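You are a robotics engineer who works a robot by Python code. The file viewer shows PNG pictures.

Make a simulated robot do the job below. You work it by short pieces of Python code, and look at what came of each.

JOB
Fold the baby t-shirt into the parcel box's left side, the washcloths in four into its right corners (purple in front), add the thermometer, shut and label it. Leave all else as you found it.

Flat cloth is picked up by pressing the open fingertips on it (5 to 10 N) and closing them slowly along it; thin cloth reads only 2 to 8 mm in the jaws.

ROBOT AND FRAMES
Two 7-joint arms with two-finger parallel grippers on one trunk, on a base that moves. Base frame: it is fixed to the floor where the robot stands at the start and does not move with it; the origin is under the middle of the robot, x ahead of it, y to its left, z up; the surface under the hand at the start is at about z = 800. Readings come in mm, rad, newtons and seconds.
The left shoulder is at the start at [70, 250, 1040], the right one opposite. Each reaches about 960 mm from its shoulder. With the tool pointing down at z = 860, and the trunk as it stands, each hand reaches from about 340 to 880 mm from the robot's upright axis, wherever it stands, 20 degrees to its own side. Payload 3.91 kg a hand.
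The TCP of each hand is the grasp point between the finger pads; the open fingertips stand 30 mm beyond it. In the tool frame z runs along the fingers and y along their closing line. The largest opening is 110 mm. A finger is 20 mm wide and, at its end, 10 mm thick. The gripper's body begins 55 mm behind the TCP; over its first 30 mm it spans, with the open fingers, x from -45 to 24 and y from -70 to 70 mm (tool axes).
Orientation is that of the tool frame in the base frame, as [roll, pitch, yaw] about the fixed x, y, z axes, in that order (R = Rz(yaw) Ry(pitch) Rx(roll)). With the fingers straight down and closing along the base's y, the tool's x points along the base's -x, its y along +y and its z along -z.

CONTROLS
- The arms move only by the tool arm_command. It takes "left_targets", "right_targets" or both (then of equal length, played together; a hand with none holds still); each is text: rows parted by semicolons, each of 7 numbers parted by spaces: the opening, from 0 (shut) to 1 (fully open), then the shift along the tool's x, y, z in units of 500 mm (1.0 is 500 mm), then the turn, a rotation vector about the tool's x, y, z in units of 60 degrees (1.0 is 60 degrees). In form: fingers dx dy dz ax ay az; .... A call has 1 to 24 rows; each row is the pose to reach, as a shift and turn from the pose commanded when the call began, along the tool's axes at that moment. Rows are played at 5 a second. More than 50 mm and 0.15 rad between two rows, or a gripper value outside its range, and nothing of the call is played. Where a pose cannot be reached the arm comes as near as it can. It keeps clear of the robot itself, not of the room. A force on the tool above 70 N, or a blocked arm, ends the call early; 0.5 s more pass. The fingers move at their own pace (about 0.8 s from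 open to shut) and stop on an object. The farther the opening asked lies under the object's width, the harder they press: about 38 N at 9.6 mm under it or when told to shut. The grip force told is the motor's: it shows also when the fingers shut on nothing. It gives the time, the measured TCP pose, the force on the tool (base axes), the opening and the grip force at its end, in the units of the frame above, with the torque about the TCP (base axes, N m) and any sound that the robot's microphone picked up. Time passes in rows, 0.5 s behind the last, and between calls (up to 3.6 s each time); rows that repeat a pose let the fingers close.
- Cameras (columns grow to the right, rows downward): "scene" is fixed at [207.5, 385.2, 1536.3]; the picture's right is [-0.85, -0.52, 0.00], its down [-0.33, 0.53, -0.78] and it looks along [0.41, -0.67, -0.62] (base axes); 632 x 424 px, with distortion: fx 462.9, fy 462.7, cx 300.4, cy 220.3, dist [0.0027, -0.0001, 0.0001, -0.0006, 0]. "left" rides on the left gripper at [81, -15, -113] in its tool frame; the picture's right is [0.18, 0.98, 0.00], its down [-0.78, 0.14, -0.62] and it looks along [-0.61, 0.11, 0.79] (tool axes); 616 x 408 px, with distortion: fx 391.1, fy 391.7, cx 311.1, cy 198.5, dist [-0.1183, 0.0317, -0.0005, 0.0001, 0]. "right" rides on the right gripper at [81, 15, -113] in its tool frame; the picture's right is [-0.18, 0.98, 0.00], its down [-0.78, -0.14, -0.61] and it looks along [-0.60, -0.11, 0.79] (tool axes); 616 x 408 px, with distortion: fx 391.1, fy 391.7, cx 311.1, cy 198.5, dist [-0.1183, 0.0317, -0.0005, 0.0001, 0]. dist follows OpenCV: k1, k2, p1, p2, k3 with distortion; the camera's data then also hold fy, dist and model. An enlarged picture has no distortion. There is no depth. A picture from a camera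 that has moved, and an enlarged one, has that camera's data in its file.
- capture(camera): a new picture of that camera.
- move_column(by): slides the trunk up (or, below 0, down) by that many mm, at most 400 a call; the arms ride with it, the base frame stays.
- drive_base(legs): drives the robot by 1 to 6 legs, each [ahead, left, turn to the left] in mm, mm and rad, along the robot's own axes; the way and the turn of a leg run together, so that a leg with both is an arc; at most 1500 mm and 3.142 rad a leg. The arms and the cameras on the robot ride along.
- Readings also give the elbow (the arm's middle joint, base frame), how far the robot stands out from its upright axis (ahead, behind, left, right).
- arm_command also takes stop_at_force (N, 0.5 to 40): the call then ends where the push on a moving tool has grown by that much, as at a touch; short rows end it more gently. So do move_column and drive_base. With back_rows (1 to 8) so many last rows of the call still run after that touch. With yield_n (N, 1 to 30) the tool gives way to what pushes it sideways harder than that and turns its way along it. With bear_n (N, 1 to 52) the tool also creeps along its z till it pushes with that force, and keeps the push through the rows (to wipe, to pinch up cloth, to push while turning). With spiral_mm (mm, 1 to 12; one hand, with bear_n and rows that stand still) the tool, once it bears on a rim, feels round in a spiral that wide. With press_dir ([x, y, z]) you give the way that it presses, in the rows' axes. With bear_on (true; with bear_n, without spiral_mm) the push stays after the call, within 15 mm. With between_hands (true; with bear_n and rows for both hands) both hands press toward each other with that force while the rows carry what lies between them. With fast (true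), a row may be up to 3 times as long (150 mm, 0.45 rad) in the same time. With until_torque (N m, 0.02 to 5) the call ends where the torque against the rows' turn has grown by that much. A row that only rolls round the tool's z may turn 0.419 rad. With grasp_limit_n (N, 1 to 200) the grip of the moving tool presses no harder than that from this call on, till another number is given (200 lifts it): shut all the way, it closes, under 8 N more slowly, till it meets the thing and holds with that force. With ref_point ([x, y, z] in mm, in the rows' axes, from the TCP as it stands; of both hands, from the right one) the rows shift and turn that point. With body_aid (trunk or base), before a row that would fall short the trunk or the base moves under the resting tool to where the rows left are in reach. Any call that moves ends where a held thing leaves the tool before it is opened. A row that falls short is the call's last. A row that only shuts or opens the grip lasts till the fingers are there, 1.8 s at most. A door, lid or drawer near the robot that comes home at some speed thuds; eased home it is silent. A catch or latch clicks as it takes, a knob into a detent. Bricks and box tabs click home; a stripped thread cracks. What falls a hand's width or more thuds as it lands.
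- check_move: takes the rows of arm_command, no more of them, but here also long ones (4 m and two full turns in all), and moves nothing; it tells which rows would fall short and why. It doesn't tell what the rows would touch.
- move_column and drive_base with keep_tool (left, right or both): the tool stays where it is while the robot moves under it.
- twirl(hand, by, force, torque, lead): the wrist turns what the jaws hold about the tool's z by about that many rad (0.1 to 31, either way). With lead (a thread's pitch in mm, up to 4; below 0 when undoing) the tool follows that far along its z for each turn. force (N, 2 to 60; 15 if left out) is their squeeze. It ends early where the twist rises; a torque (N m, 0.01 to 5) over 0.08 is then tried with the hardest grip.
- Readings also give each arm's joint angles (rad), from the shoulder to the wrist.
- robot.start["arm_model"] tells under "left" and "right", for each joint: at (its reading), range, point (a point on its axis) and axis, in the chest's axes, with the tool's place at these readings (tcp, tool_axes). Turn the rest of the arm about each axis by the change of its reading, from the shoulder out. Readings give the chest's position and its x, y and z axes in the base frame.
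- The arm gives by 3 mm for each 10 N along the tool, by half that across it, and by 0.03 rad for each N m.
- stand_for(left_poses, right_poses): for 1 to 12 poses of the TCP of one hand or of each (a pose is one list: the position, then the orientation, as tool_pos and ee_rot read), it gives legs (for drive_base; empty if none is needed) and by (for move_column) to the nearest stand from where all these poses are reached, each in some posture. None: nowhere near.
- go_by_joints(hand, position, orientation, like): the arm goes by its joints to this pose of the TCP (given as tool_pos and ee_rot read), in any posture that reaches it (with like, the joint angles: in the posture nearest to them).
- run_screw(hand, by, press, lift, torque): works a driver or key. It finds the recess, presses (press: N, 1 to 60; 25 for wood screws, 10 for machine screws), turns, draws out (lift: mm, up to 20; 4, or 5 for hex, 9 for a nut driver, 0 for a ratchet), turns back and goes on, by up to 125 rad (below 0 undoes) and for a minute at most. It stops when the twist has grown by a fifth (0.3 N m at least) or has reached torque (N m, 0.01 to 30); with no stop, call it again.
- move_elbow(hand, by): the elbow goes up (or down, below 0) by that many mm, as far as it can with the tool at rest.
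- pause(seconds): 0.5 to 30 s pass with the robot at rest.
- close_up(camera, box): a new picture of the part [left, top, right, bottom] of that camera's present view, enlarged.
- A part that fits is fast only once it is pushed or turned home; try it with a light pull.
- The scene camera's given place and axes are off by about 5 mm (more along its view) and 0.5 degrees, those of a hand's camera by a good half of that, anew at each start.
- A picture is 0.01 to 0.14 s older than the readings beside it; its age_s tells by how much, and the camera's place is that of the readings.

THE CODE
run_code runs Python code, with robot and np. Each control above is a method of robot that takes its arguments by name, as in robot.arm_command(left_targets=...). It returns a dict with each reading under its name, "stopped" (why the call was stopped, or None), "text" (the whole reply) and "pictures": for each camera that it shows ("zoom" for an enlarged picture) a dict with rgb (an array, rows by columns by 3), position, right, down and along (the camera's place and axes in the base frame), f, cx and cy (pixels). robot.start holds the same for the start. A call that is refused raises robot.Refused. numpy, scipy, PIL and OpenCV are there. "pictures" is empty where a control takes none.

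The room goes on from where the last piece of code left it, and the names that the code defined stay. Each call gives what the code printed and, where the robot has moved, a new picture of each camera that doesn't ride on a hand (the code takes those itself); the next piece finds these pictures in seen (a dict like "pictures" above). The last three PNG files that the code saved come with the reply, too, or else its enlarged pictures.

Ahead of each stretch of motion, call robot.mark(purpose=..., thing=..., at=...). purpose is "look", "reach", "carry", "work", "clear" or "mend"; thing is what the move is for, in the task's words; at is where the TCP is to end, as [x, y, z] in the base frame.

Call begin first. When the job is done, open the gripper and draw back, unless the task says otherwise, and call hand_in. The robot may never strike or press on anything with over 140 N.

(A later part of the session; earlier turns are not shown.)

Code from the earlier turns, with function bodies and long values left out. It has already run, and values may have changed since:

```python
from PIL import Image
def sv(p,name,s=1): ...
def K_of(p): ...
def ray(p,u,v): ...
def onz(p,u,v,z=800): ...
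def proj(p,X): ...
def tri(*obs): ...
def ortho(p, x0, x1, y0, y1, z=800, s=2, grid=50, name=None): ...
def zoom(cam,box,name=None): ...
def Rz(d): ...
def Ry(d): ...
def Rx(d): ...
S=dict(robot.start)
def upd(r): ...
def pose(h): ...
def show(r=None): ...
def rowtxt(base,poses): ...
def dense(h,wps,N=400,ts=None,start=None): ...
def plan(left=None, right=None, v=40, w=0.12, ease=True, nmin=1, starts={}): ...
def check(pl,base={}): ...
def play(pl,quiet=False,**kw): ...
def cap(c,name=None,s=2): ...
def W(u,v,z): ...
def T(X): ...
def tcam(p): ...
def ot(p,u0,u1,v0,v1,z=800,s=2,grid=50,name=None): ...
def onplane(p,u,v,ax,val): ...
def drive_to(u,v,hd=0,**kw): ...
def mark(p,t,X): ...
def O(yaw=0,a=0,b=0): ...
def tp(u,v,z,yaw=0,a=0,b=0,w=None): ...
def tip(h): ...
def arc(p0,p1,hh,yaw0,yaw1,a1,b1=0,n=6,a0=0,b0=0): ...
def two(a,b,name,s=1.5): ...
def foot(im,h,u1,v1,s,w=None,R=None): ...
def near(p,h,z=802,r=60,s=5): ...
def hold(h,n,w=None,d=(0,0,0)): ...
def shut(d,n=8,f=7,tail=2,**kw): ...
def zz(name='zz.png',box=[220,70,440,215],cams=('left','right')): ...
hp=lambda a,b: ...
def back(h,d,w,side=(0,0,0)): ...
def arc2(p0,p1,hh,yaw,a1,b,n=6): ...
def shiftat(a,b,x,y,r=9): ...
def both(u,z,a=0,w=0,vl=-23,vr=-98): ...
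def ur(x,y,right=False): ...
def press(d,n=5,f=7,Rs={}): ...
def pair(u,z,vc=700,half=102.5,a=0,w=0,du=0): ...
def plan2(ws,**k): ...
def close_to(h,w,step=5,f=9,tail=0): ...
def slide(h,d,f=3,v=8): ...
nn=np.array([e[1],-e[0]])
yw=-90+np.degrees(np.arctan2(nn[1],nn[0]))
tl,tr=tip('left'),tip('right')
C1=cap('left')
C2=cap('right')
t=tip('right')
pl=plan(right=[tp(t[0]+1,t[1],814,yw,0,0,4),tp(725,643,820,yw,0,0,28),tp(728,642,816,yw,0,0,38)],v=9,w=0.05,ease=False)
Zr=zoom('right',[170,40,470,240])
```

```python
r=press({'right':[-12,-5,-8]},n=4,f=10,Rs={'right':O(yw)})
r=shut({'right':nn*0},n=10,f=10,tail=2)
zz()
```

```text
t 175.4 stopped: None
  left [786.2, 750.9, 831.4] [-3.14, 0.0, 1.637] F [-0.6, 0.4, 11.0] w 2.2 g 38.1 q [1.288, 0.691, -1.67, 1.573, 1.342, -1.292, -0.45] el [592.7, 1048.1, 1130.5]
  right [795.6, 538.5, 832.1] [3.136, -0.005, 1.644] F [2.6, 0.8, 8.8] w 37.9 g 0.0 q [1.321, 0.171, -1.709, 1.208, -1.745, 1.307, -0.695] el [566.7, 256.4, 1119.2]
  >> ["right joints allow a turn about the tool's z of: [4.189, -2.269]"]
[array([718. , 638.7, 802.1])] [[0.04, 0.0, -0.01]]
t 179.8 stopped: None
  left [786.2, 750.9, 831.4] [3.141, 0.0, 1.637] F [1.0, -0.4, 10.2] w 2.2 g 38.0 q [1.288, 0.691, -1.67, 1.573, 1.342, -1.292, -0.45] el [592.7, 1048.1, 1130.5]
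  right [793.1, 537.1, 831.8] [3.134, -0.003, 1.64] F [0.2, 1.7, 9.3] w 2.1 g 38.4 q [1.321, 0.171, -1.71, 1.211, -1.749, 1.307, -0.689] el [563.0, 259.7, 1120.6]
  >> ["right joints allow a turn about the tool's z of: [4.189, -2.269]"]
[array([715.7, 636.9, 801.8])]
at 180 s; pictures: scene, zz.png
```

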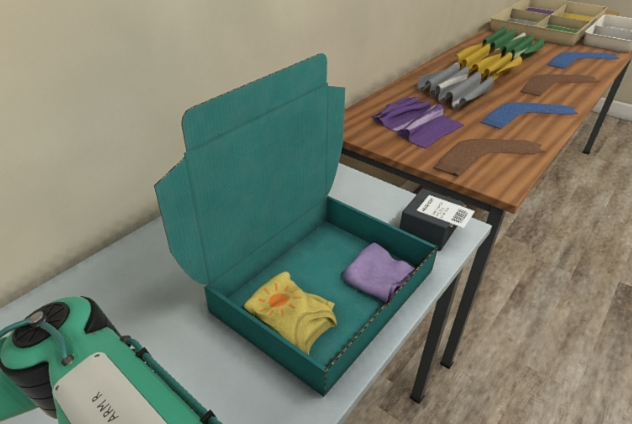

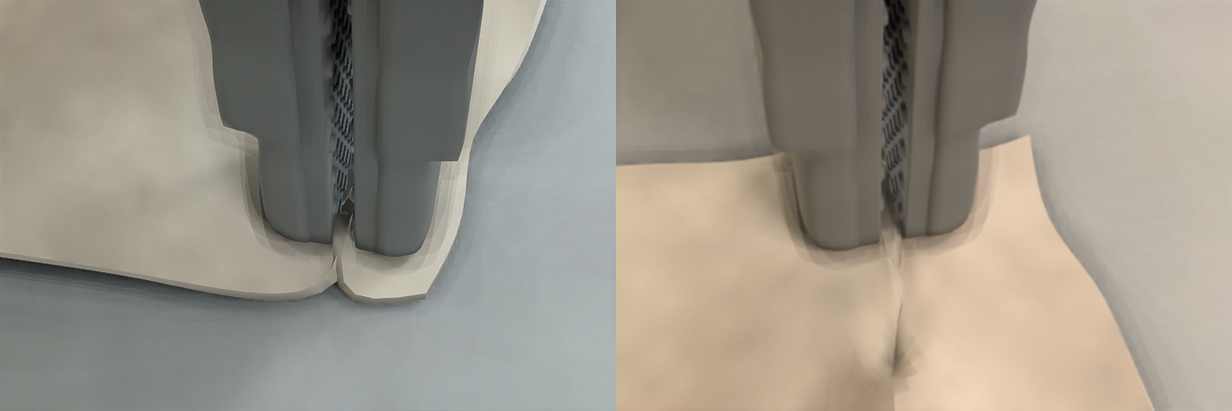

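```python
Lw=[tp(695,849,870,-82,0,0,0),tp(700,846,975,-87,0,0,0),tp(640,835,1045,-90,0,0,0)]
Rw=[tp(724,640,870,-82,0,0,0),tp(712,636,975,-87,0,0,0),tp(640,625,1045,-90,0,0,0)]
pl=plan(left=Lw,right=Rw,v=26); check(pl)
mark('work','cream washcloth (lift to hang open)',Lw[-1][0])
r=play(pl); print(tip('left'),tip('right'))
C1=cap('left');C2=cap('right'); two(C1,C2,'lr.png')
```

```text
12 rows; check: every row is in reach
t 182.7 stopped: None
  left [745.6, 746.4, 1070.1] [-3.14, 0.001, 1.446] F [0.0, 0.3, 0.6] w 2.1 g 37.6 q [1.613, 0.785, -1.51, 1.843, 1.621, -1.648, -0.506] el [585.1, 1080.7, 1232.9]
  right [718.9, 535.9, 1070.1] [-3.136, 0.007, 1.439] F [-0.5, 0.3, 0.3] w 2.1 g 37.7 q [1.625, 0.318, -1.529, 1.639, -1.517, 1.634, -0.244] el [558.3, 200.9, 1238.2]
  >> ["left joints allow a turn about the tool's z of: [2.443, -3.491]", "right joints allow a turn about the tool's z of: [3.316, -2.618]"]
[ 640.9  838.  1040.1] [ 642.   625.6 1040.1]
at 183 s; pictures: scene, lr.png
```

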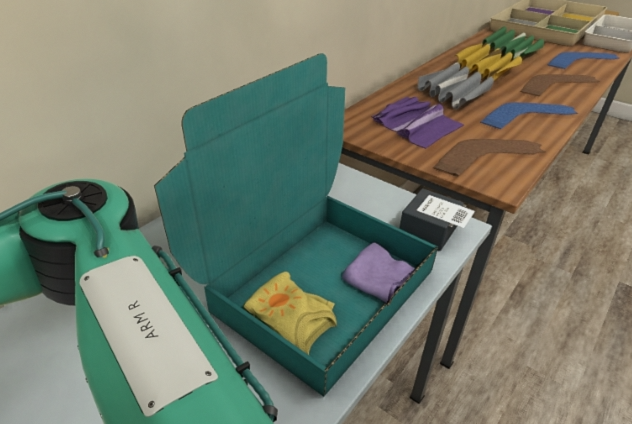

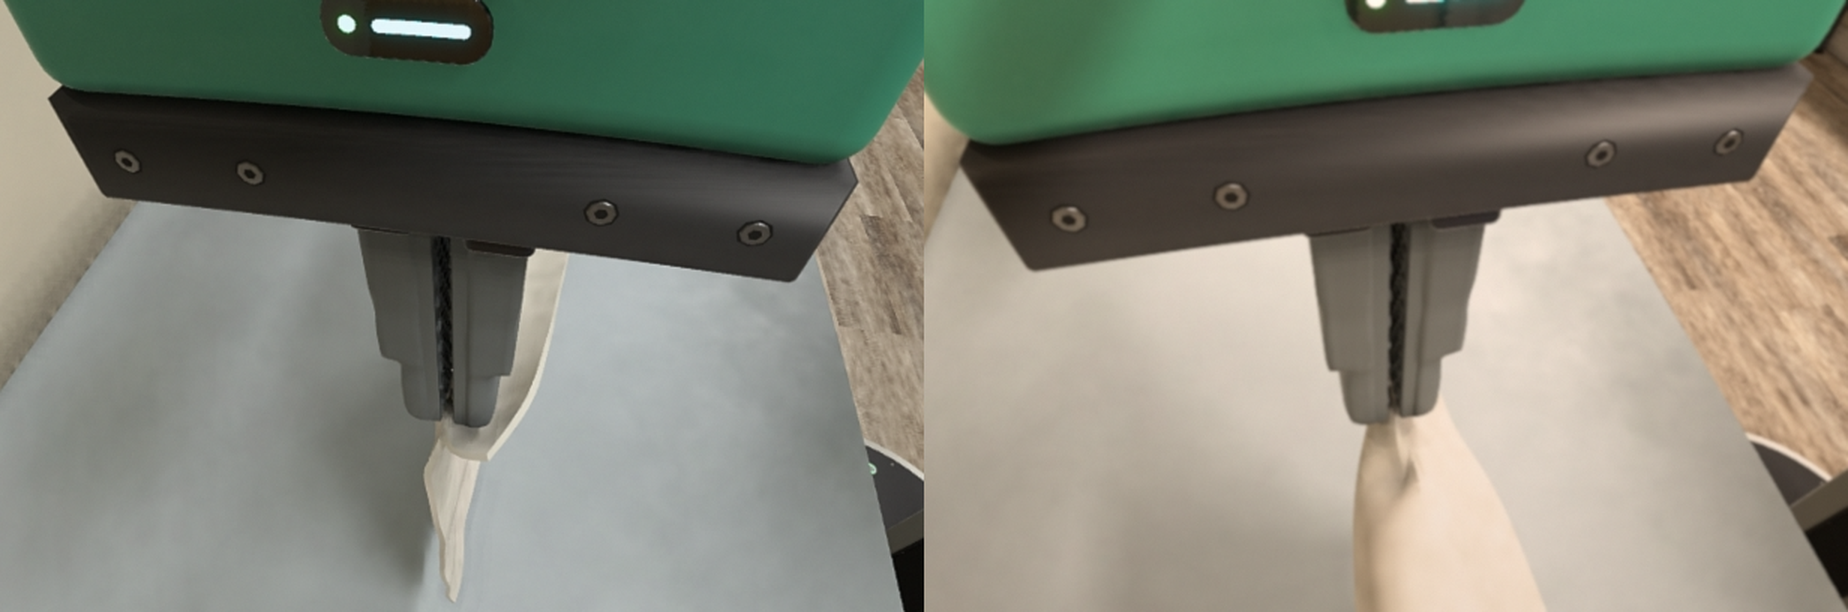

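```python
pr=lambda u,z,vc=690:pair(u,z,vc,105)
ws1=[pr(560,1042,705),pr(492,1030,690)]
ws=[pr(492,1004),pr(518,984),pr(558,950),pr(592,919),pr(618,893)]
p1=plan2(ws1,v=28); p2=plan(left=[w[0] for w in ws],right=[w[1] for w in ws],v=17,starts={'left':ws1[-1][0],'right':ws1[-1][1]})
pl={h:p1[h]+p2[h] for h in p1}; check(pl)
mark('work','cream washcloth (fold in half)',ws[-1][0][0])
r=play(pl); print(tip('left'),tip('right'))
C1=cap('left');C2=cap('right'); two(C1,C2,'lr.png')
Image.fromarray(np.hstack([ot(C1,440,680,530,850,802,2.5,20),ot(C2,440,680,530,850,802,2.5,20)])).save('o.png')
```

```text
20 rows; check: every row is in reach
t 188.1 stopped: None
  left [715.7, 703.1, 922.8] [3.138, 0.002, 1.431] F [0.6, -0.4, -0.1] w 2.1 g 37.7 q [1.421, 0.705, -1.655, 1.869, 1.401, -1.429, -0.398] el [597.5, 1051.8, 1171.9]
  right [687.2, 499.9, 923.1] [3.141, -0.004, 1.44] F [-0.2, 0.5, -0.4] w 2.4 g 37.6 q [1.433, 0.426, -1.67, 1.754, -1.73, 1.435, -0.223] el [539.0, 164.5, 1166.4]
  >> ["left joints allow a turn about the tool's z of: [2.618, -3.491]", "right joints allow a turn about the tool's z of: [3.491, -2.793]"]
[617.1 791.1 892.8] [615.5 586.1 893.1]
at 188 s; pictures: scene, lr.png, o.png
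```

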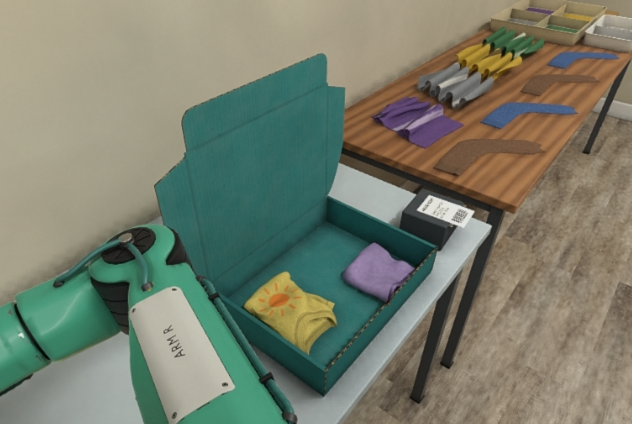

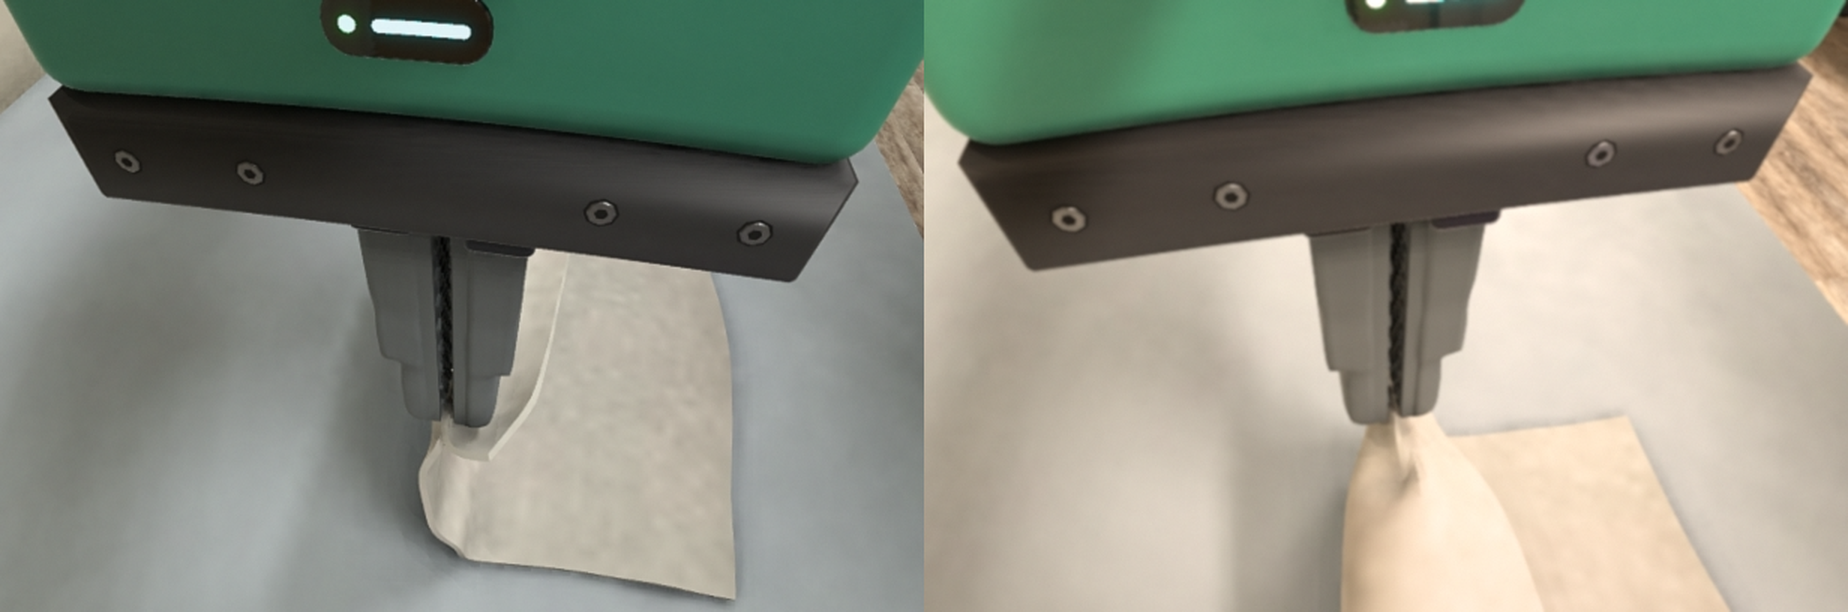

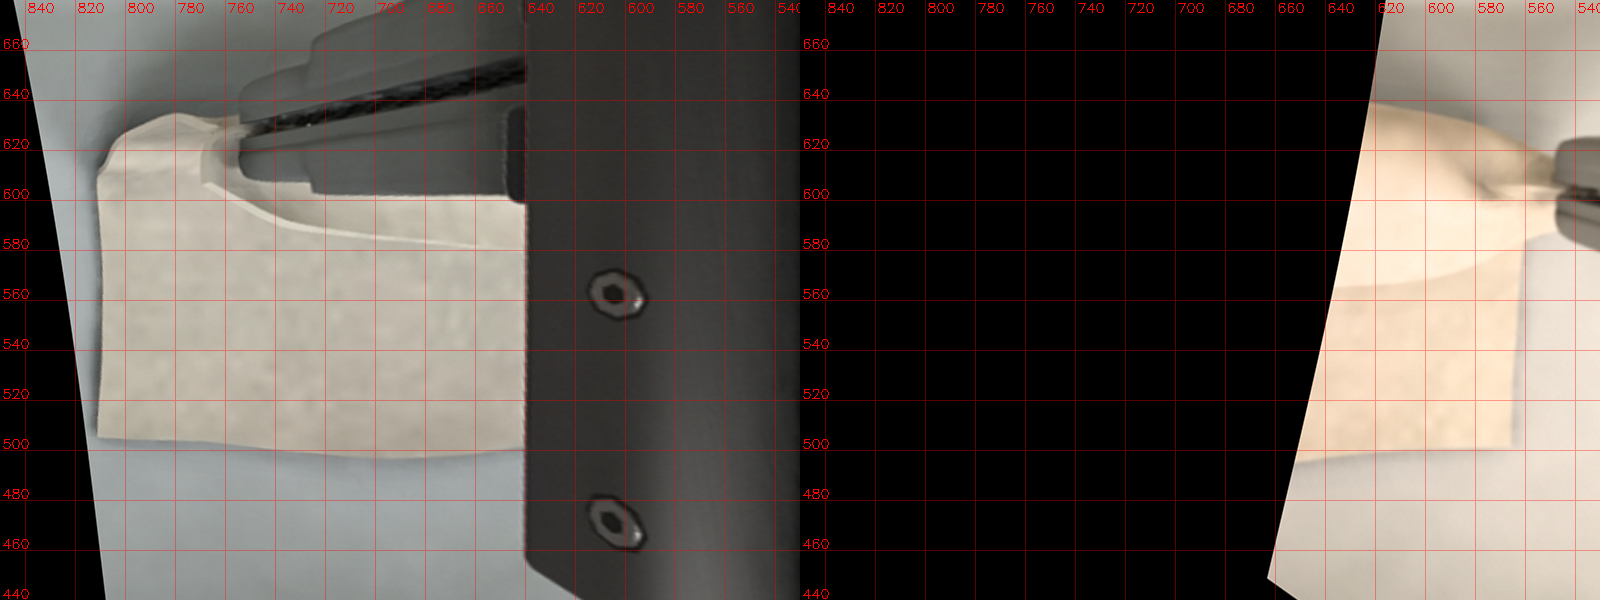

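```python
Lw=[tp(596,793,887,-90,2,0,0),tp(571,794,862,-90.5,6,0,0),tp(551,794,836,-91,10,0,0),tp(539,794,817,-91,12,0,0)]
Rw=[tp(595,585,887,-90,2,0,0),tp(569,584,862,-90.5,6,0,0),tp(549,584,836,-91,10,0,0),tp(537,584,817,-91,12,0,0)]
pl=plan(left=Lw,right=Rw,v=15,w=0.08)
r=play(pl); print(tip('left'),tip('right'))
C1=cap('left');C2=cap('right'); two(C1,C2,'lr.png')
Image.fromarray(np.hstack([near(C1,'left',803,90,3.3),near(C2,'right',803,90,3.3)])).save('n.png')
```

```text
t 190.7 stopped: None
  left [632.4, 719.4, 848.0] [2.939, 0.003, 1.425] F [-0.8, 0.8, 0.0] w 2.1 g 37.8 q [1.255, 0.792, -1.766, 2.147, 0.935, -1.319, -0.113] el [565.0, 1086.3, 1125.8]
  right [606.1, 508.6, 845.3] [2.938, -0.001, 1.421] F [0.2, -0.4, 0.3] w 2.1 g 38.0 q [1.309, 0.443, -1.822, 2.011, -2.159, 1.379, 0.133] el [522.7, 154.9, 1118.5]
  >> ["left joints allow a turn about the tool's z of: [3.316, -4.189]", "right joints allow a turn about the tool's z of: [3.665, -3.491]"]
[538.3 796.2 818.6] [540.  583.8 815.9]
at 191 s; pictures: scene, lr.png, n.png
```

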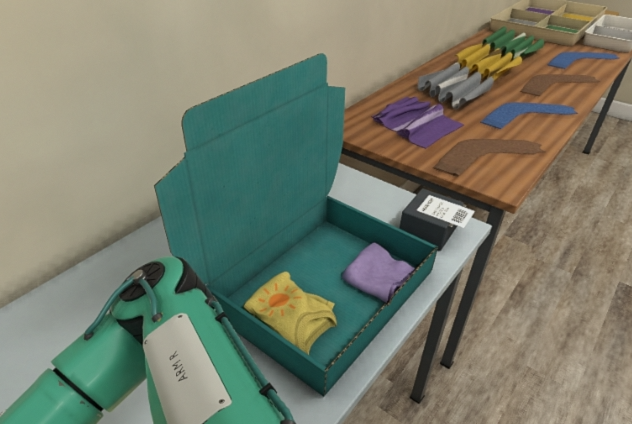

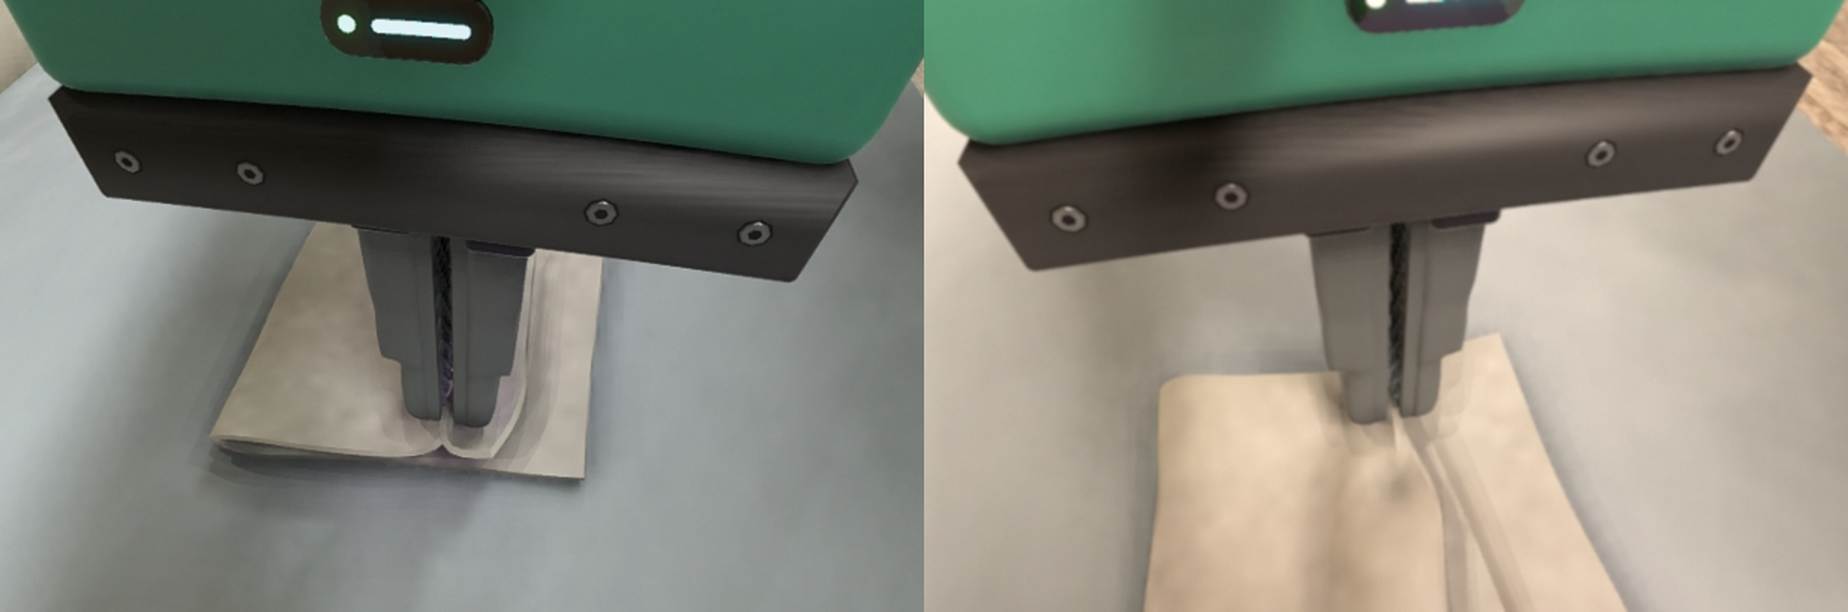

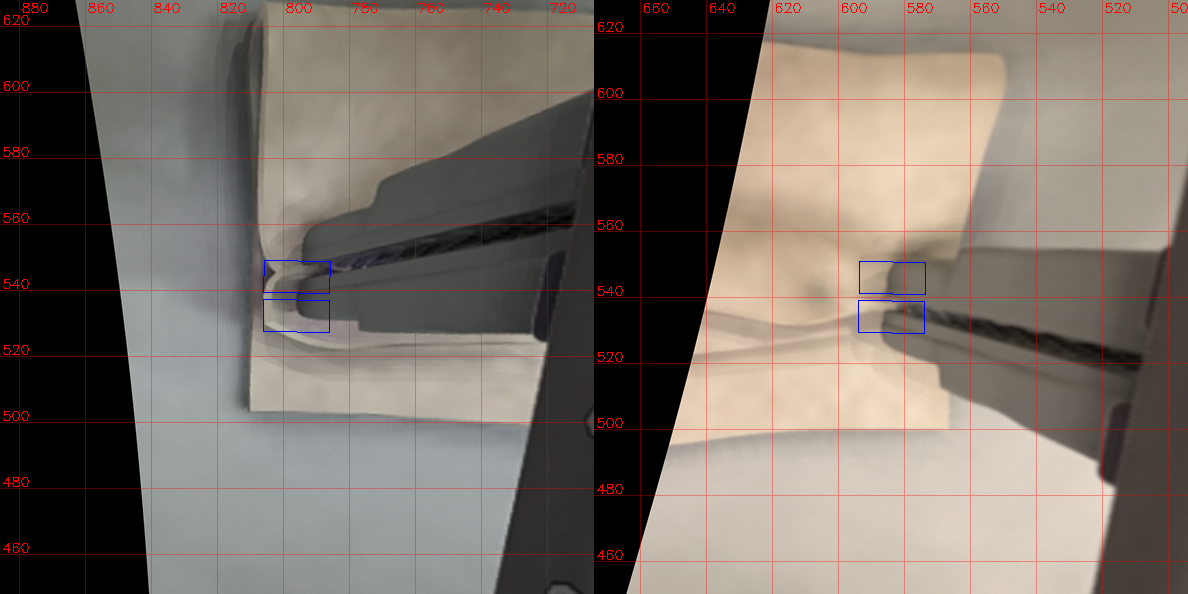

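```python
Lw=[tp(541,795,838,-91,18,0,0),tp(532,795,834,-91,24,0,0)]
Rw=[tp(541,584,838,-91,18,0,0),tp(531,584,834,-91,24,0,0)]
pl=plan(left=Lw,right=Rw,v=9,w=0.06)
r=play(pl); print(tip('left'),tip('right'))
C1=cap('left');C2=cap('right'); two(C1,C2,'lr.png')
Image.fromarray(np.hstack([near(C1,'left',803,90,3.3),near(C2,'right',803,90,3.3)])).save('n.png')
```

```text
t 192.2 stopped: None
  left [620.7, 720.5, 862.1] [2.723, -0.004, 1.417] F [0.2, -0.2, 0.0] w 2.1 g 38.5 q [1.236, 0.813, -1.815, 2.276, 0.637, -1.368, 0.038] el [559.6, 1092.4, 1122.5]
  right [591.3, 511.1, 862.9] [2.72, 0.001, 1.421] F [0.5, 0.2, 0.2] w 2.1 g 38.0 q [1.323, 0.426, -1.883, 2.145, -2.409, 1.478, 0.314] el [530.7, 162.4, 1124.8]
  >> ["left joints allow a turn about the tool's z of: [3.491, -4.538]", "right joints allow a turn about the tool's z of: [3.316, -3.84]"]
[532.7 795.7 834.7] [531.2 584.2 835.5]
at 192 s; pictures: scene, lr.png, n.png
```

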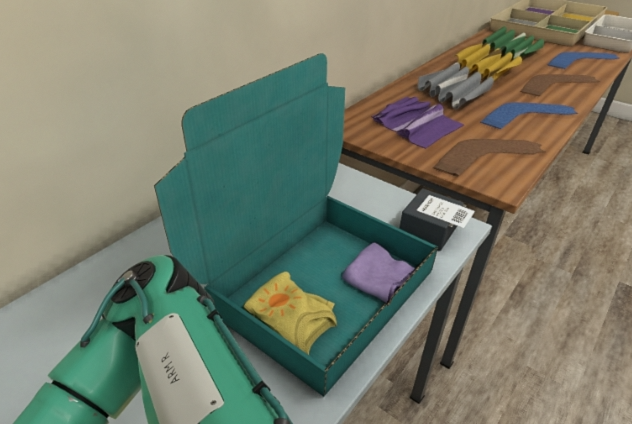

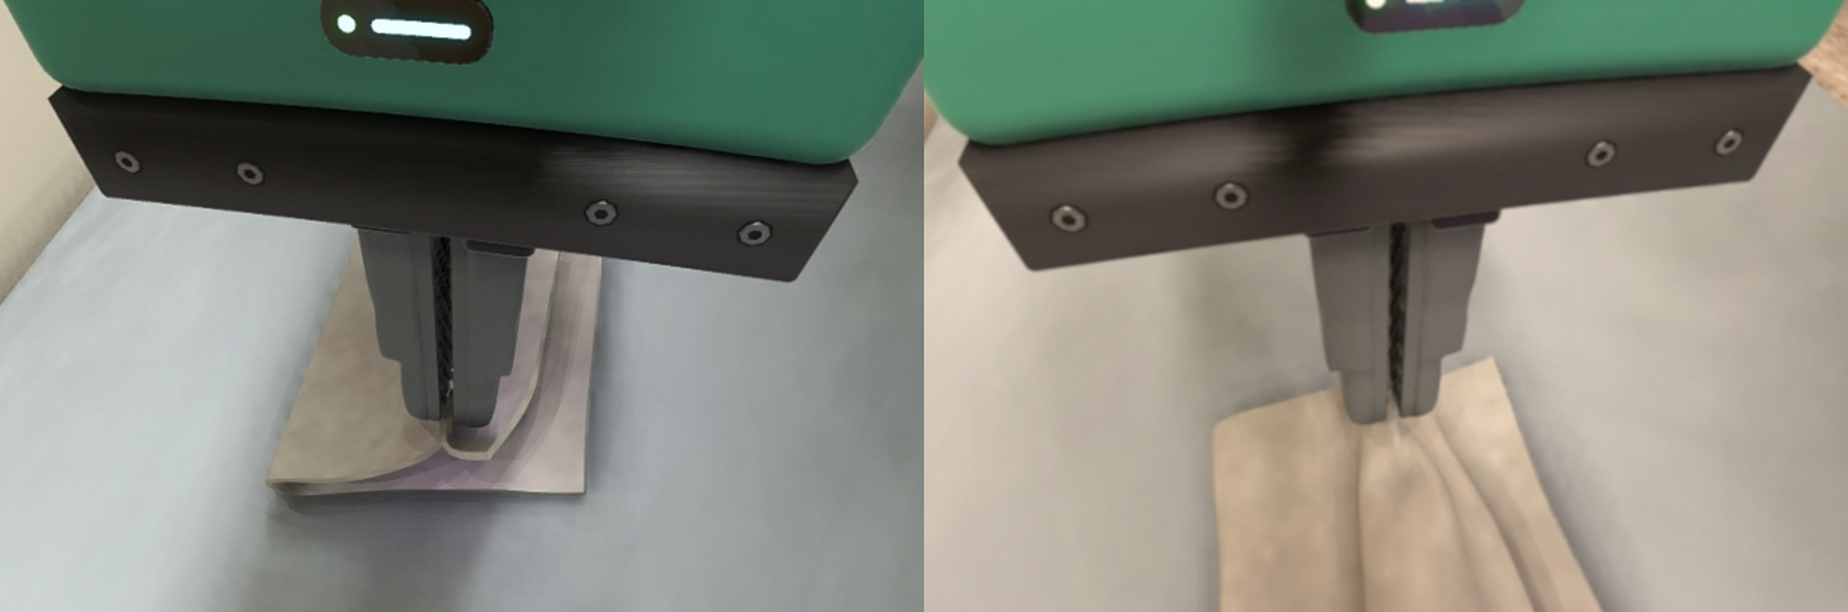

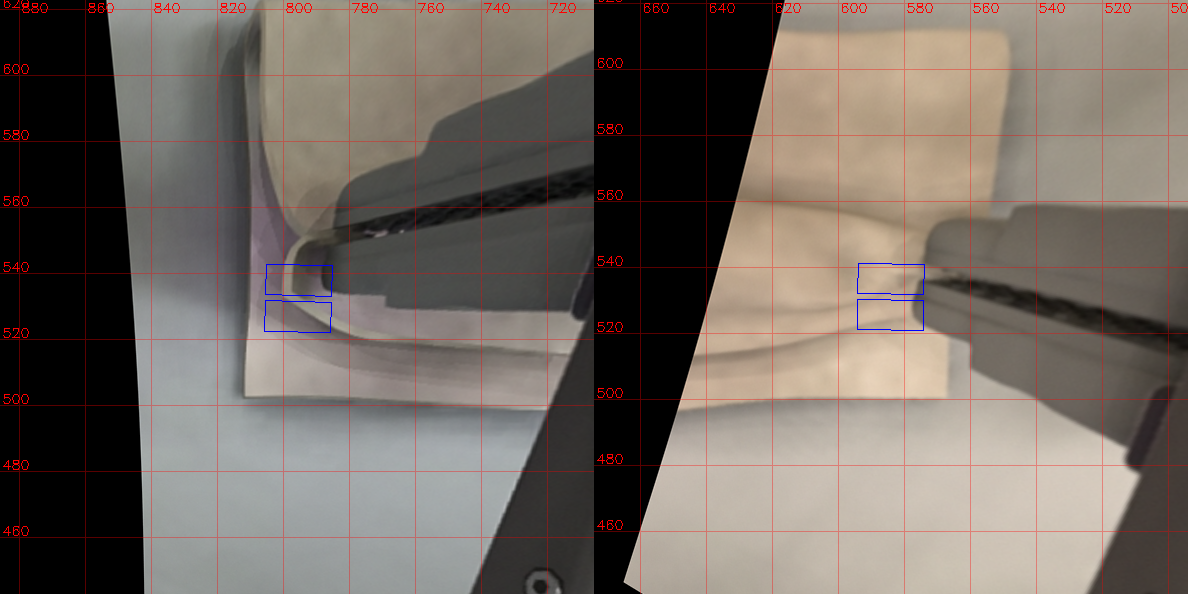

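```python
L0=tp(529,795,824,-91,22,0,0);R0=tp(528,584,824,-91,22,0,0)
L1=tp(528,795,825,-91,22,0,14);R1=tp(527,584,825,-91,22,0,14)
L2=tp(524,795,830,-91,21,0,26);R2=tp(523,584,830,-91,21,0,26)
Lw=[tp(516,800,865,-90,15,-4,32),tp(600,840,950,-85,6,-24,32),tp(720,830,985,-80,0,-45,32)]
Rw=[tp(515,586,860,-86,15,0,36),tp(525,630,892,-45,4,0,70),tp(535,680,880,-6,0,0,86)]
pl=plan(left=Lw,right=Rw,v=34,w=0.135,starts={'left':L2,'right':R2})
pl['left']=[L0,L1,L2]+pl['left']; pl['right']=[R0,R1,R2]+pl['right']; check(pl)
mark('reach','cream washcloth (middle of the strip)',tp(548,685,803)[0])
r=play(pl); print(tip('left'),tip('right'))
C1=cap('left');C2=cap('right'); two(C1,C2,'lr.png'); H1=C1
ot(C2,440,680,530,850,805,3,20,'o.png')
```

```text
16 rows; check: every row is in reach
t 196.2 stopped: None
  left [821.4, 750.0, 1006.9] [3.138, 0.787, 1.615] F [0.3, -0.5, -0.4] w 32.1 g 0.0 q [1.309, 0.946, -1.398, 1.616, 2.014, -0.983, -0.932] el [535.7, 1133.3, 1155.9]
  right [618.5, 605.7, 909.9] [-3.138, 0.006, 2.902] F [-0.4, -0.2, -1.3] w 86.1 g 0.1 q [1.503, 0.195, -1.817, 1.817, -1.71, 1.342, -1.382] el [574.6, 247.2, 1190.2]
  >> ["left joints allow a turn about the tool's z of: [2.094, -4.363]", "right joints allow a turn about the tool's z of: [4.712, -1.571]"]
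[719.4 830.6 985.7] [533.6 681.7 879.9]
at 196 s; pictures: scene, lr.png, o.png
```

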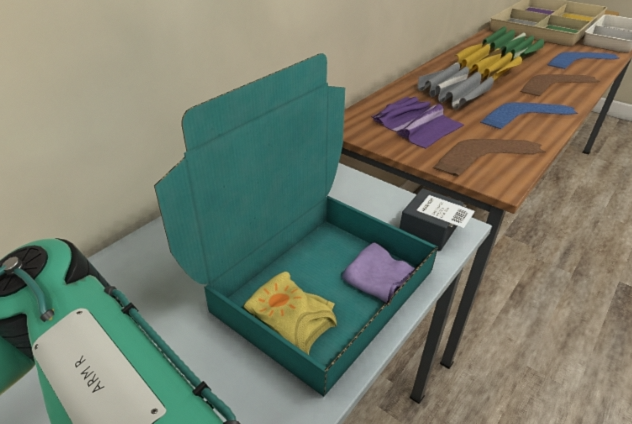

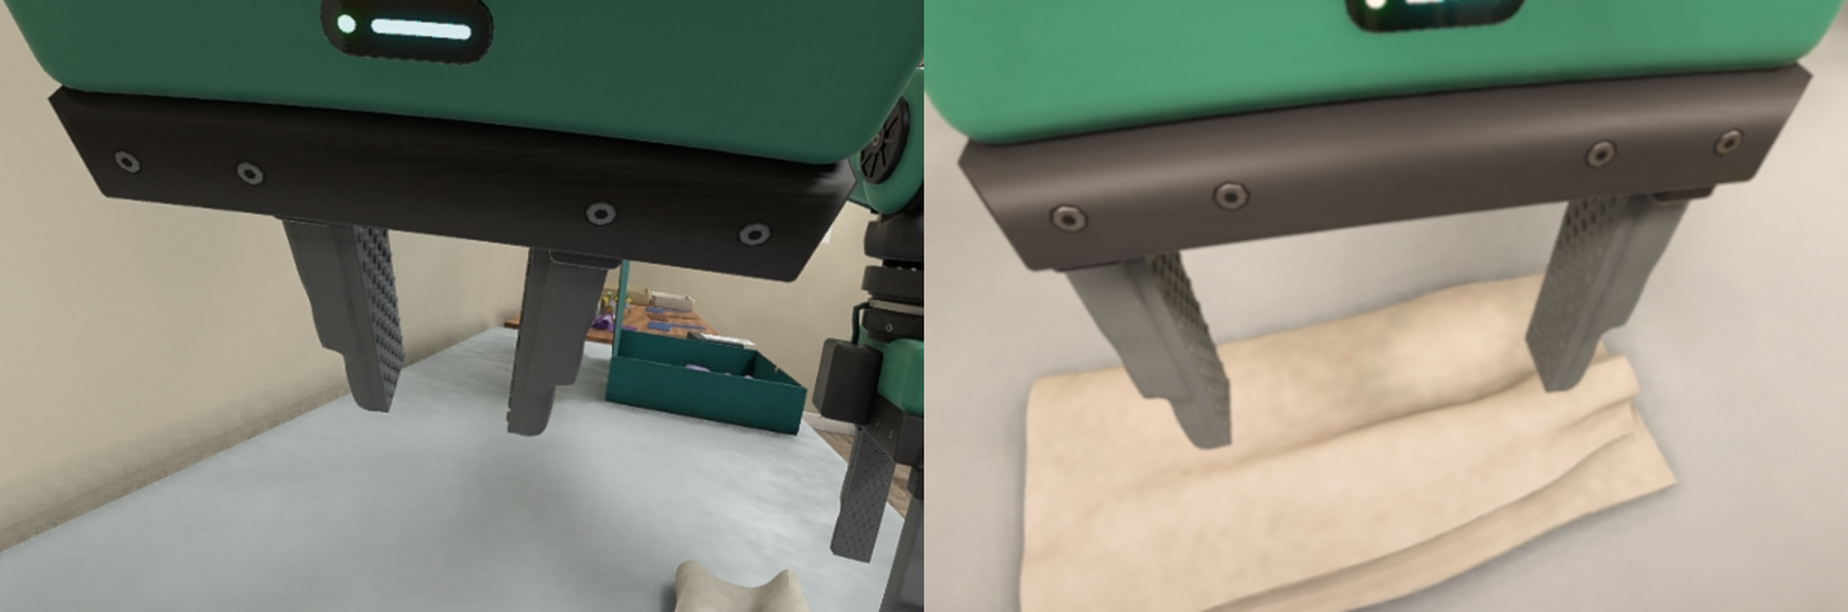

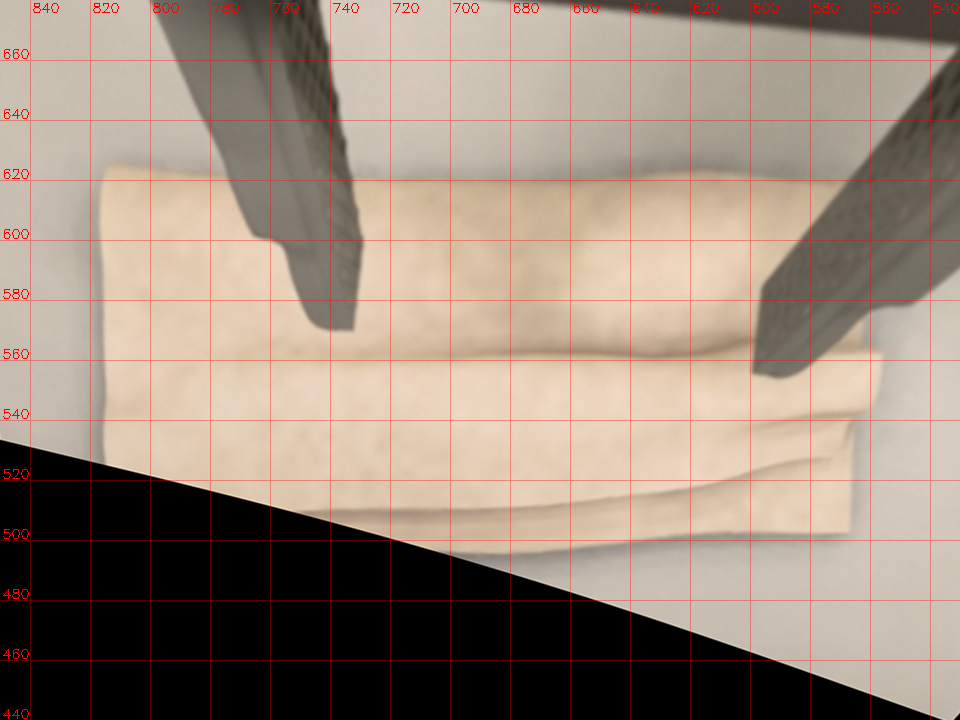

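```python
Zl=zoom('left',[180,110,370,240]); Image.fromarray(Zl['rgb'][::-1,::-1]).resize((1232,822),Image.LANCZOS).save('zz.png')
ot(H1,600,1100,-650,400,800,1.2,50,'o.png')
```

```text
at 196 s; pictures: zz.png, o.png
```

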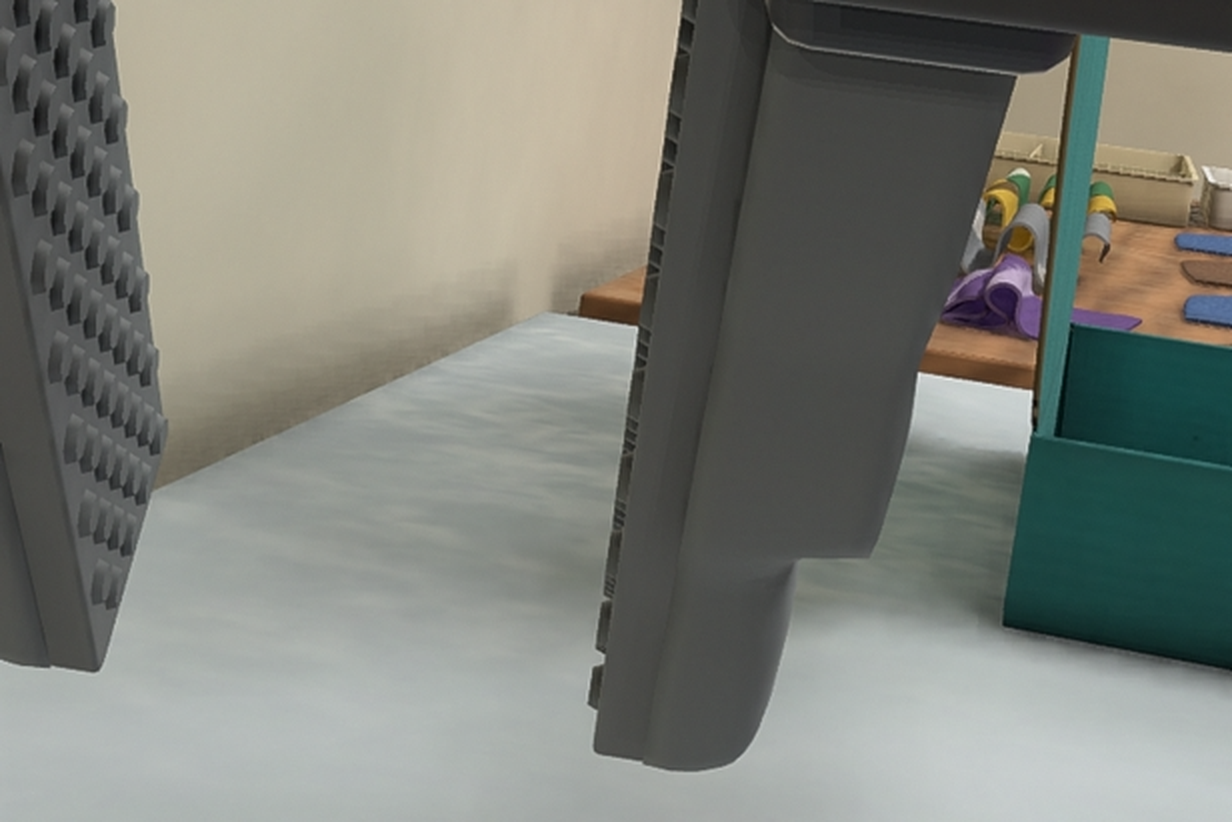

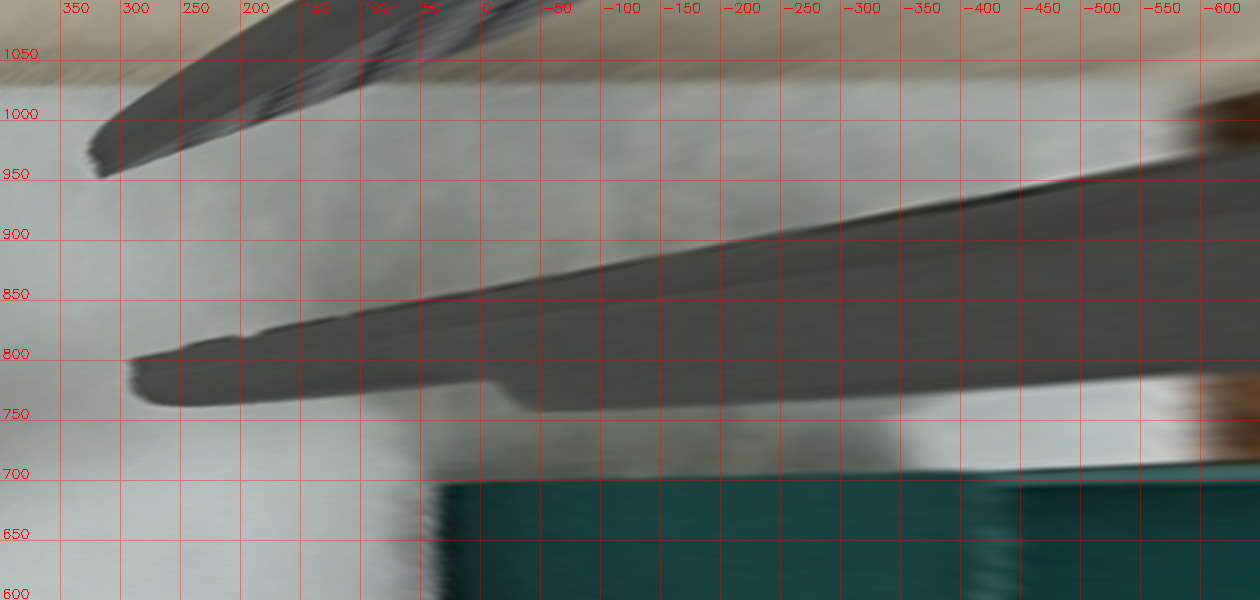

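```python
pL,RL=pose('left')
pl=plan(right=[tp(549,685.5,810,-1,0,0,86)],left=[(pL,RL,1.0)],v=22); r=play(pl,quiet=True); t=tip('right'); print(t)
r=press({'right':[549-t[0],685.5-t[1],805-t[2]]},n=4,f=9,Rs={'right':O(-1)})
C1=cap('left');C2=cap('right'); two(C1,C2,'lr.png'); H2=C1
Zl=zoom('left',[180,110,370,240]); Image.fromarray(Zl['rgb'][::-1,::-1]).resize((1232,822),Image.LANCZOS).save('zz.png')
```

```text
[548.3 684.4 809.6]
t 199.3 stopped: None
  left [821.3, 749.7, 1006.4] [3.14, 0.79, 1.62] F [-0.2, 0.3, 0.4] w 109.9 g 0.0 q [1.306, 0.944, -1.396, 1.613, 2.019, -0.984, -0.935] el [538.9, 1130.5, 1158.1]
  right [635.6, 605.5, 834.4] [-3.138, 0.002, 2.993] F [-1.8, -1.8, 7.4] w 86.1 g 0.3 q [1.398, 0.161, -1.89, 1.686, -1.798, 1.251, -1.534] el [570.6, 259.8, 1146.9]
  >> ["right joints allow a turn about the tool's z of: [5.061, -1.396]"]
[array([550.5, 683.8, 804.4])] [[-0.15, 0.06, 0.03]]
at 199 s; pictures: scene, lr.png, zz.png
```

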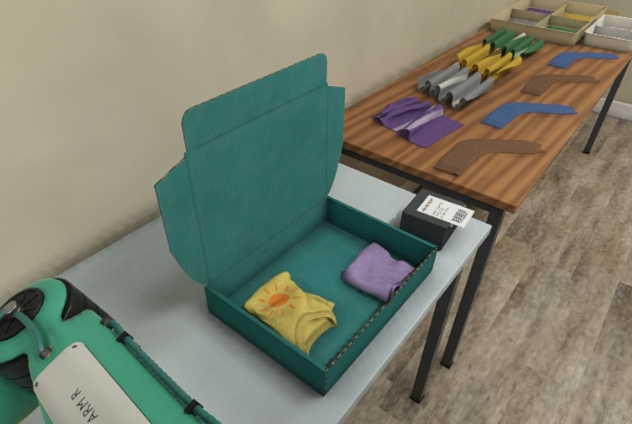

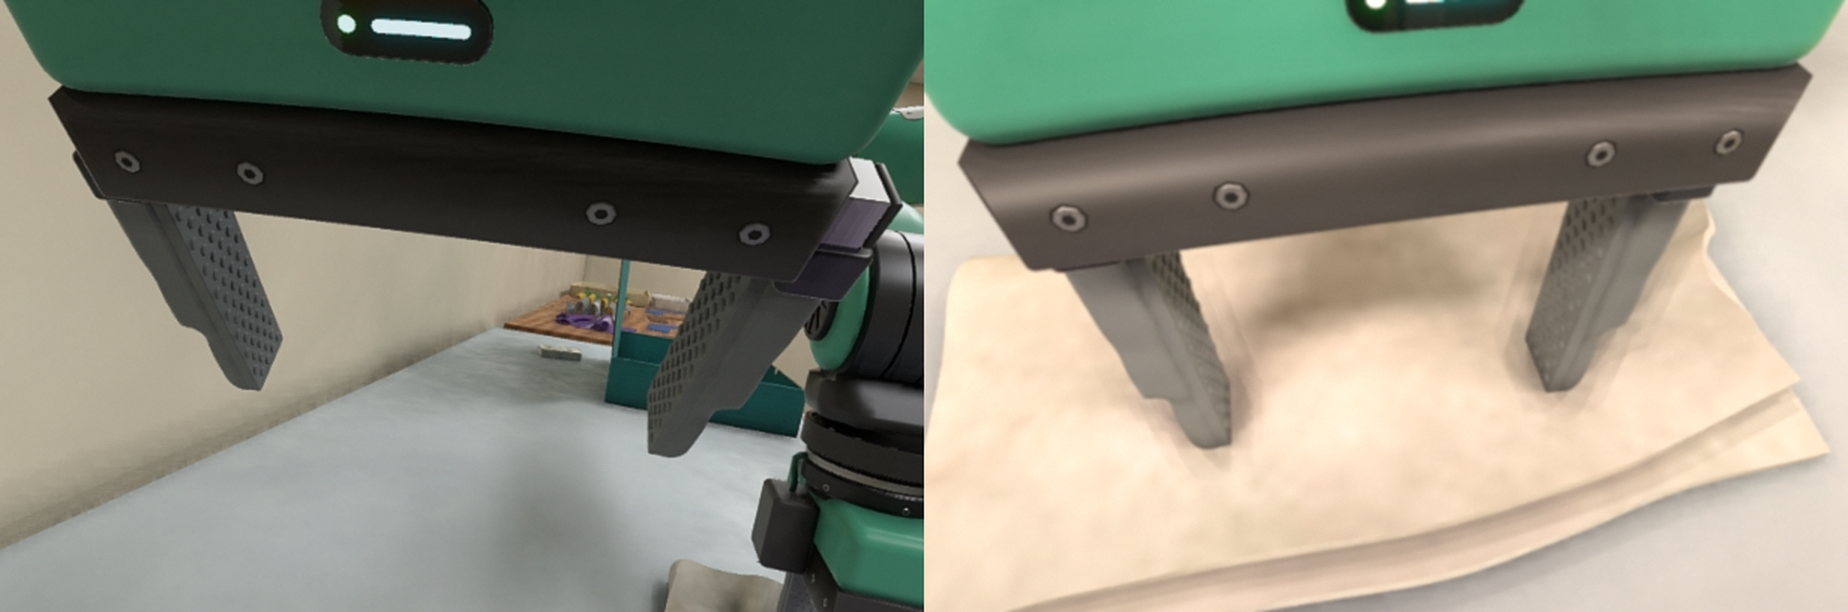

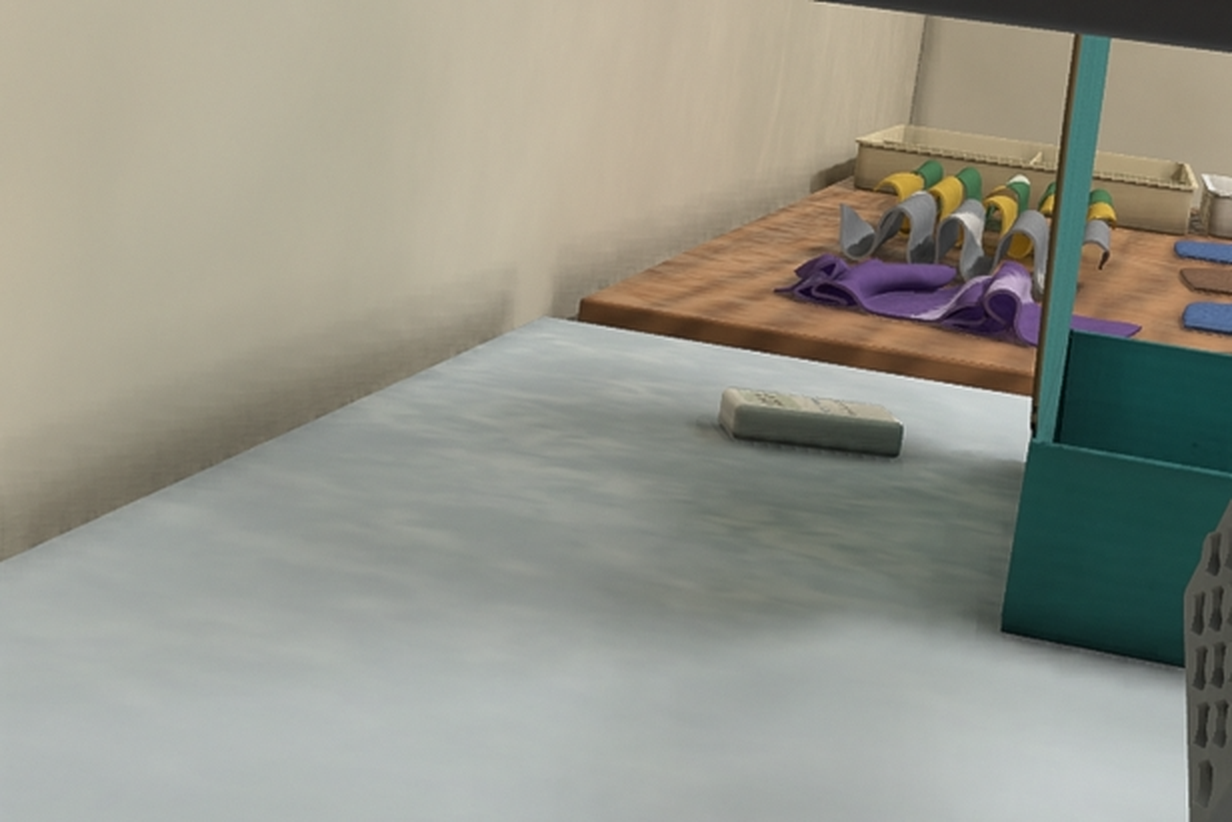

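```python
ZT=zoom('left',[220,158,266,188]); Image.fromarray(ZT['rgb'][::-1,::-1]).save('zz.png')
Hh,Ww=Zl['rgb'].shape[:2]
fz=lambda x,y:(Ww-1-(x*Ww/1232),Hh-1-(y*Hh/822))
for px in ((734,438),(898,458),(719,420)): print(onplane(Zl,*fz(*px),2,800))
print(onplane(Zl,*fz(1003,631),2,800))
mark('work','cream washcloth (second fold)',tp(549,685,803)[0])
r=close_to('right',0,step=5,tail=2)
C2=cap('right'); Image.fromarray(C2['rgb'][::-1,::-1]).resize((924,612)).save('r.png')
```

```text
[ 852.  -276.9  800. ]
[ 769.2 -304.2  800. ]
[ 867.9 -322.8  800. ]
[695.8  30.4 800. ]
t 204.0 stopped: None
  left [821.4, 749.9, 1006.6] [3.142, 0.79, 1.62] F [0.3, 0.1, 0.0] w 109.9 g 0.1 q [1.306, 0.944, -1.396, 1.613, 2.019, -0.984, -0.934] el [538.9, 1130.5, 1158.1]
  right [635.6, 606.2, 833.3] [3.137, 0.002, 2.992] F [0.4, 0.0, 8.9] w 9.5 g 35.1 q [1.396, 0.162, -1.888, 1.686, -1.799, 1.248, -1.536] el [573.5, 261.9, 1148.2]
  >> ["right joints allow a turn about the tool's z of: [5.061, -1.396]"]
[550.4 684.7 803.3]
at 204 s; pictures: scene, zz.png, r.png
```

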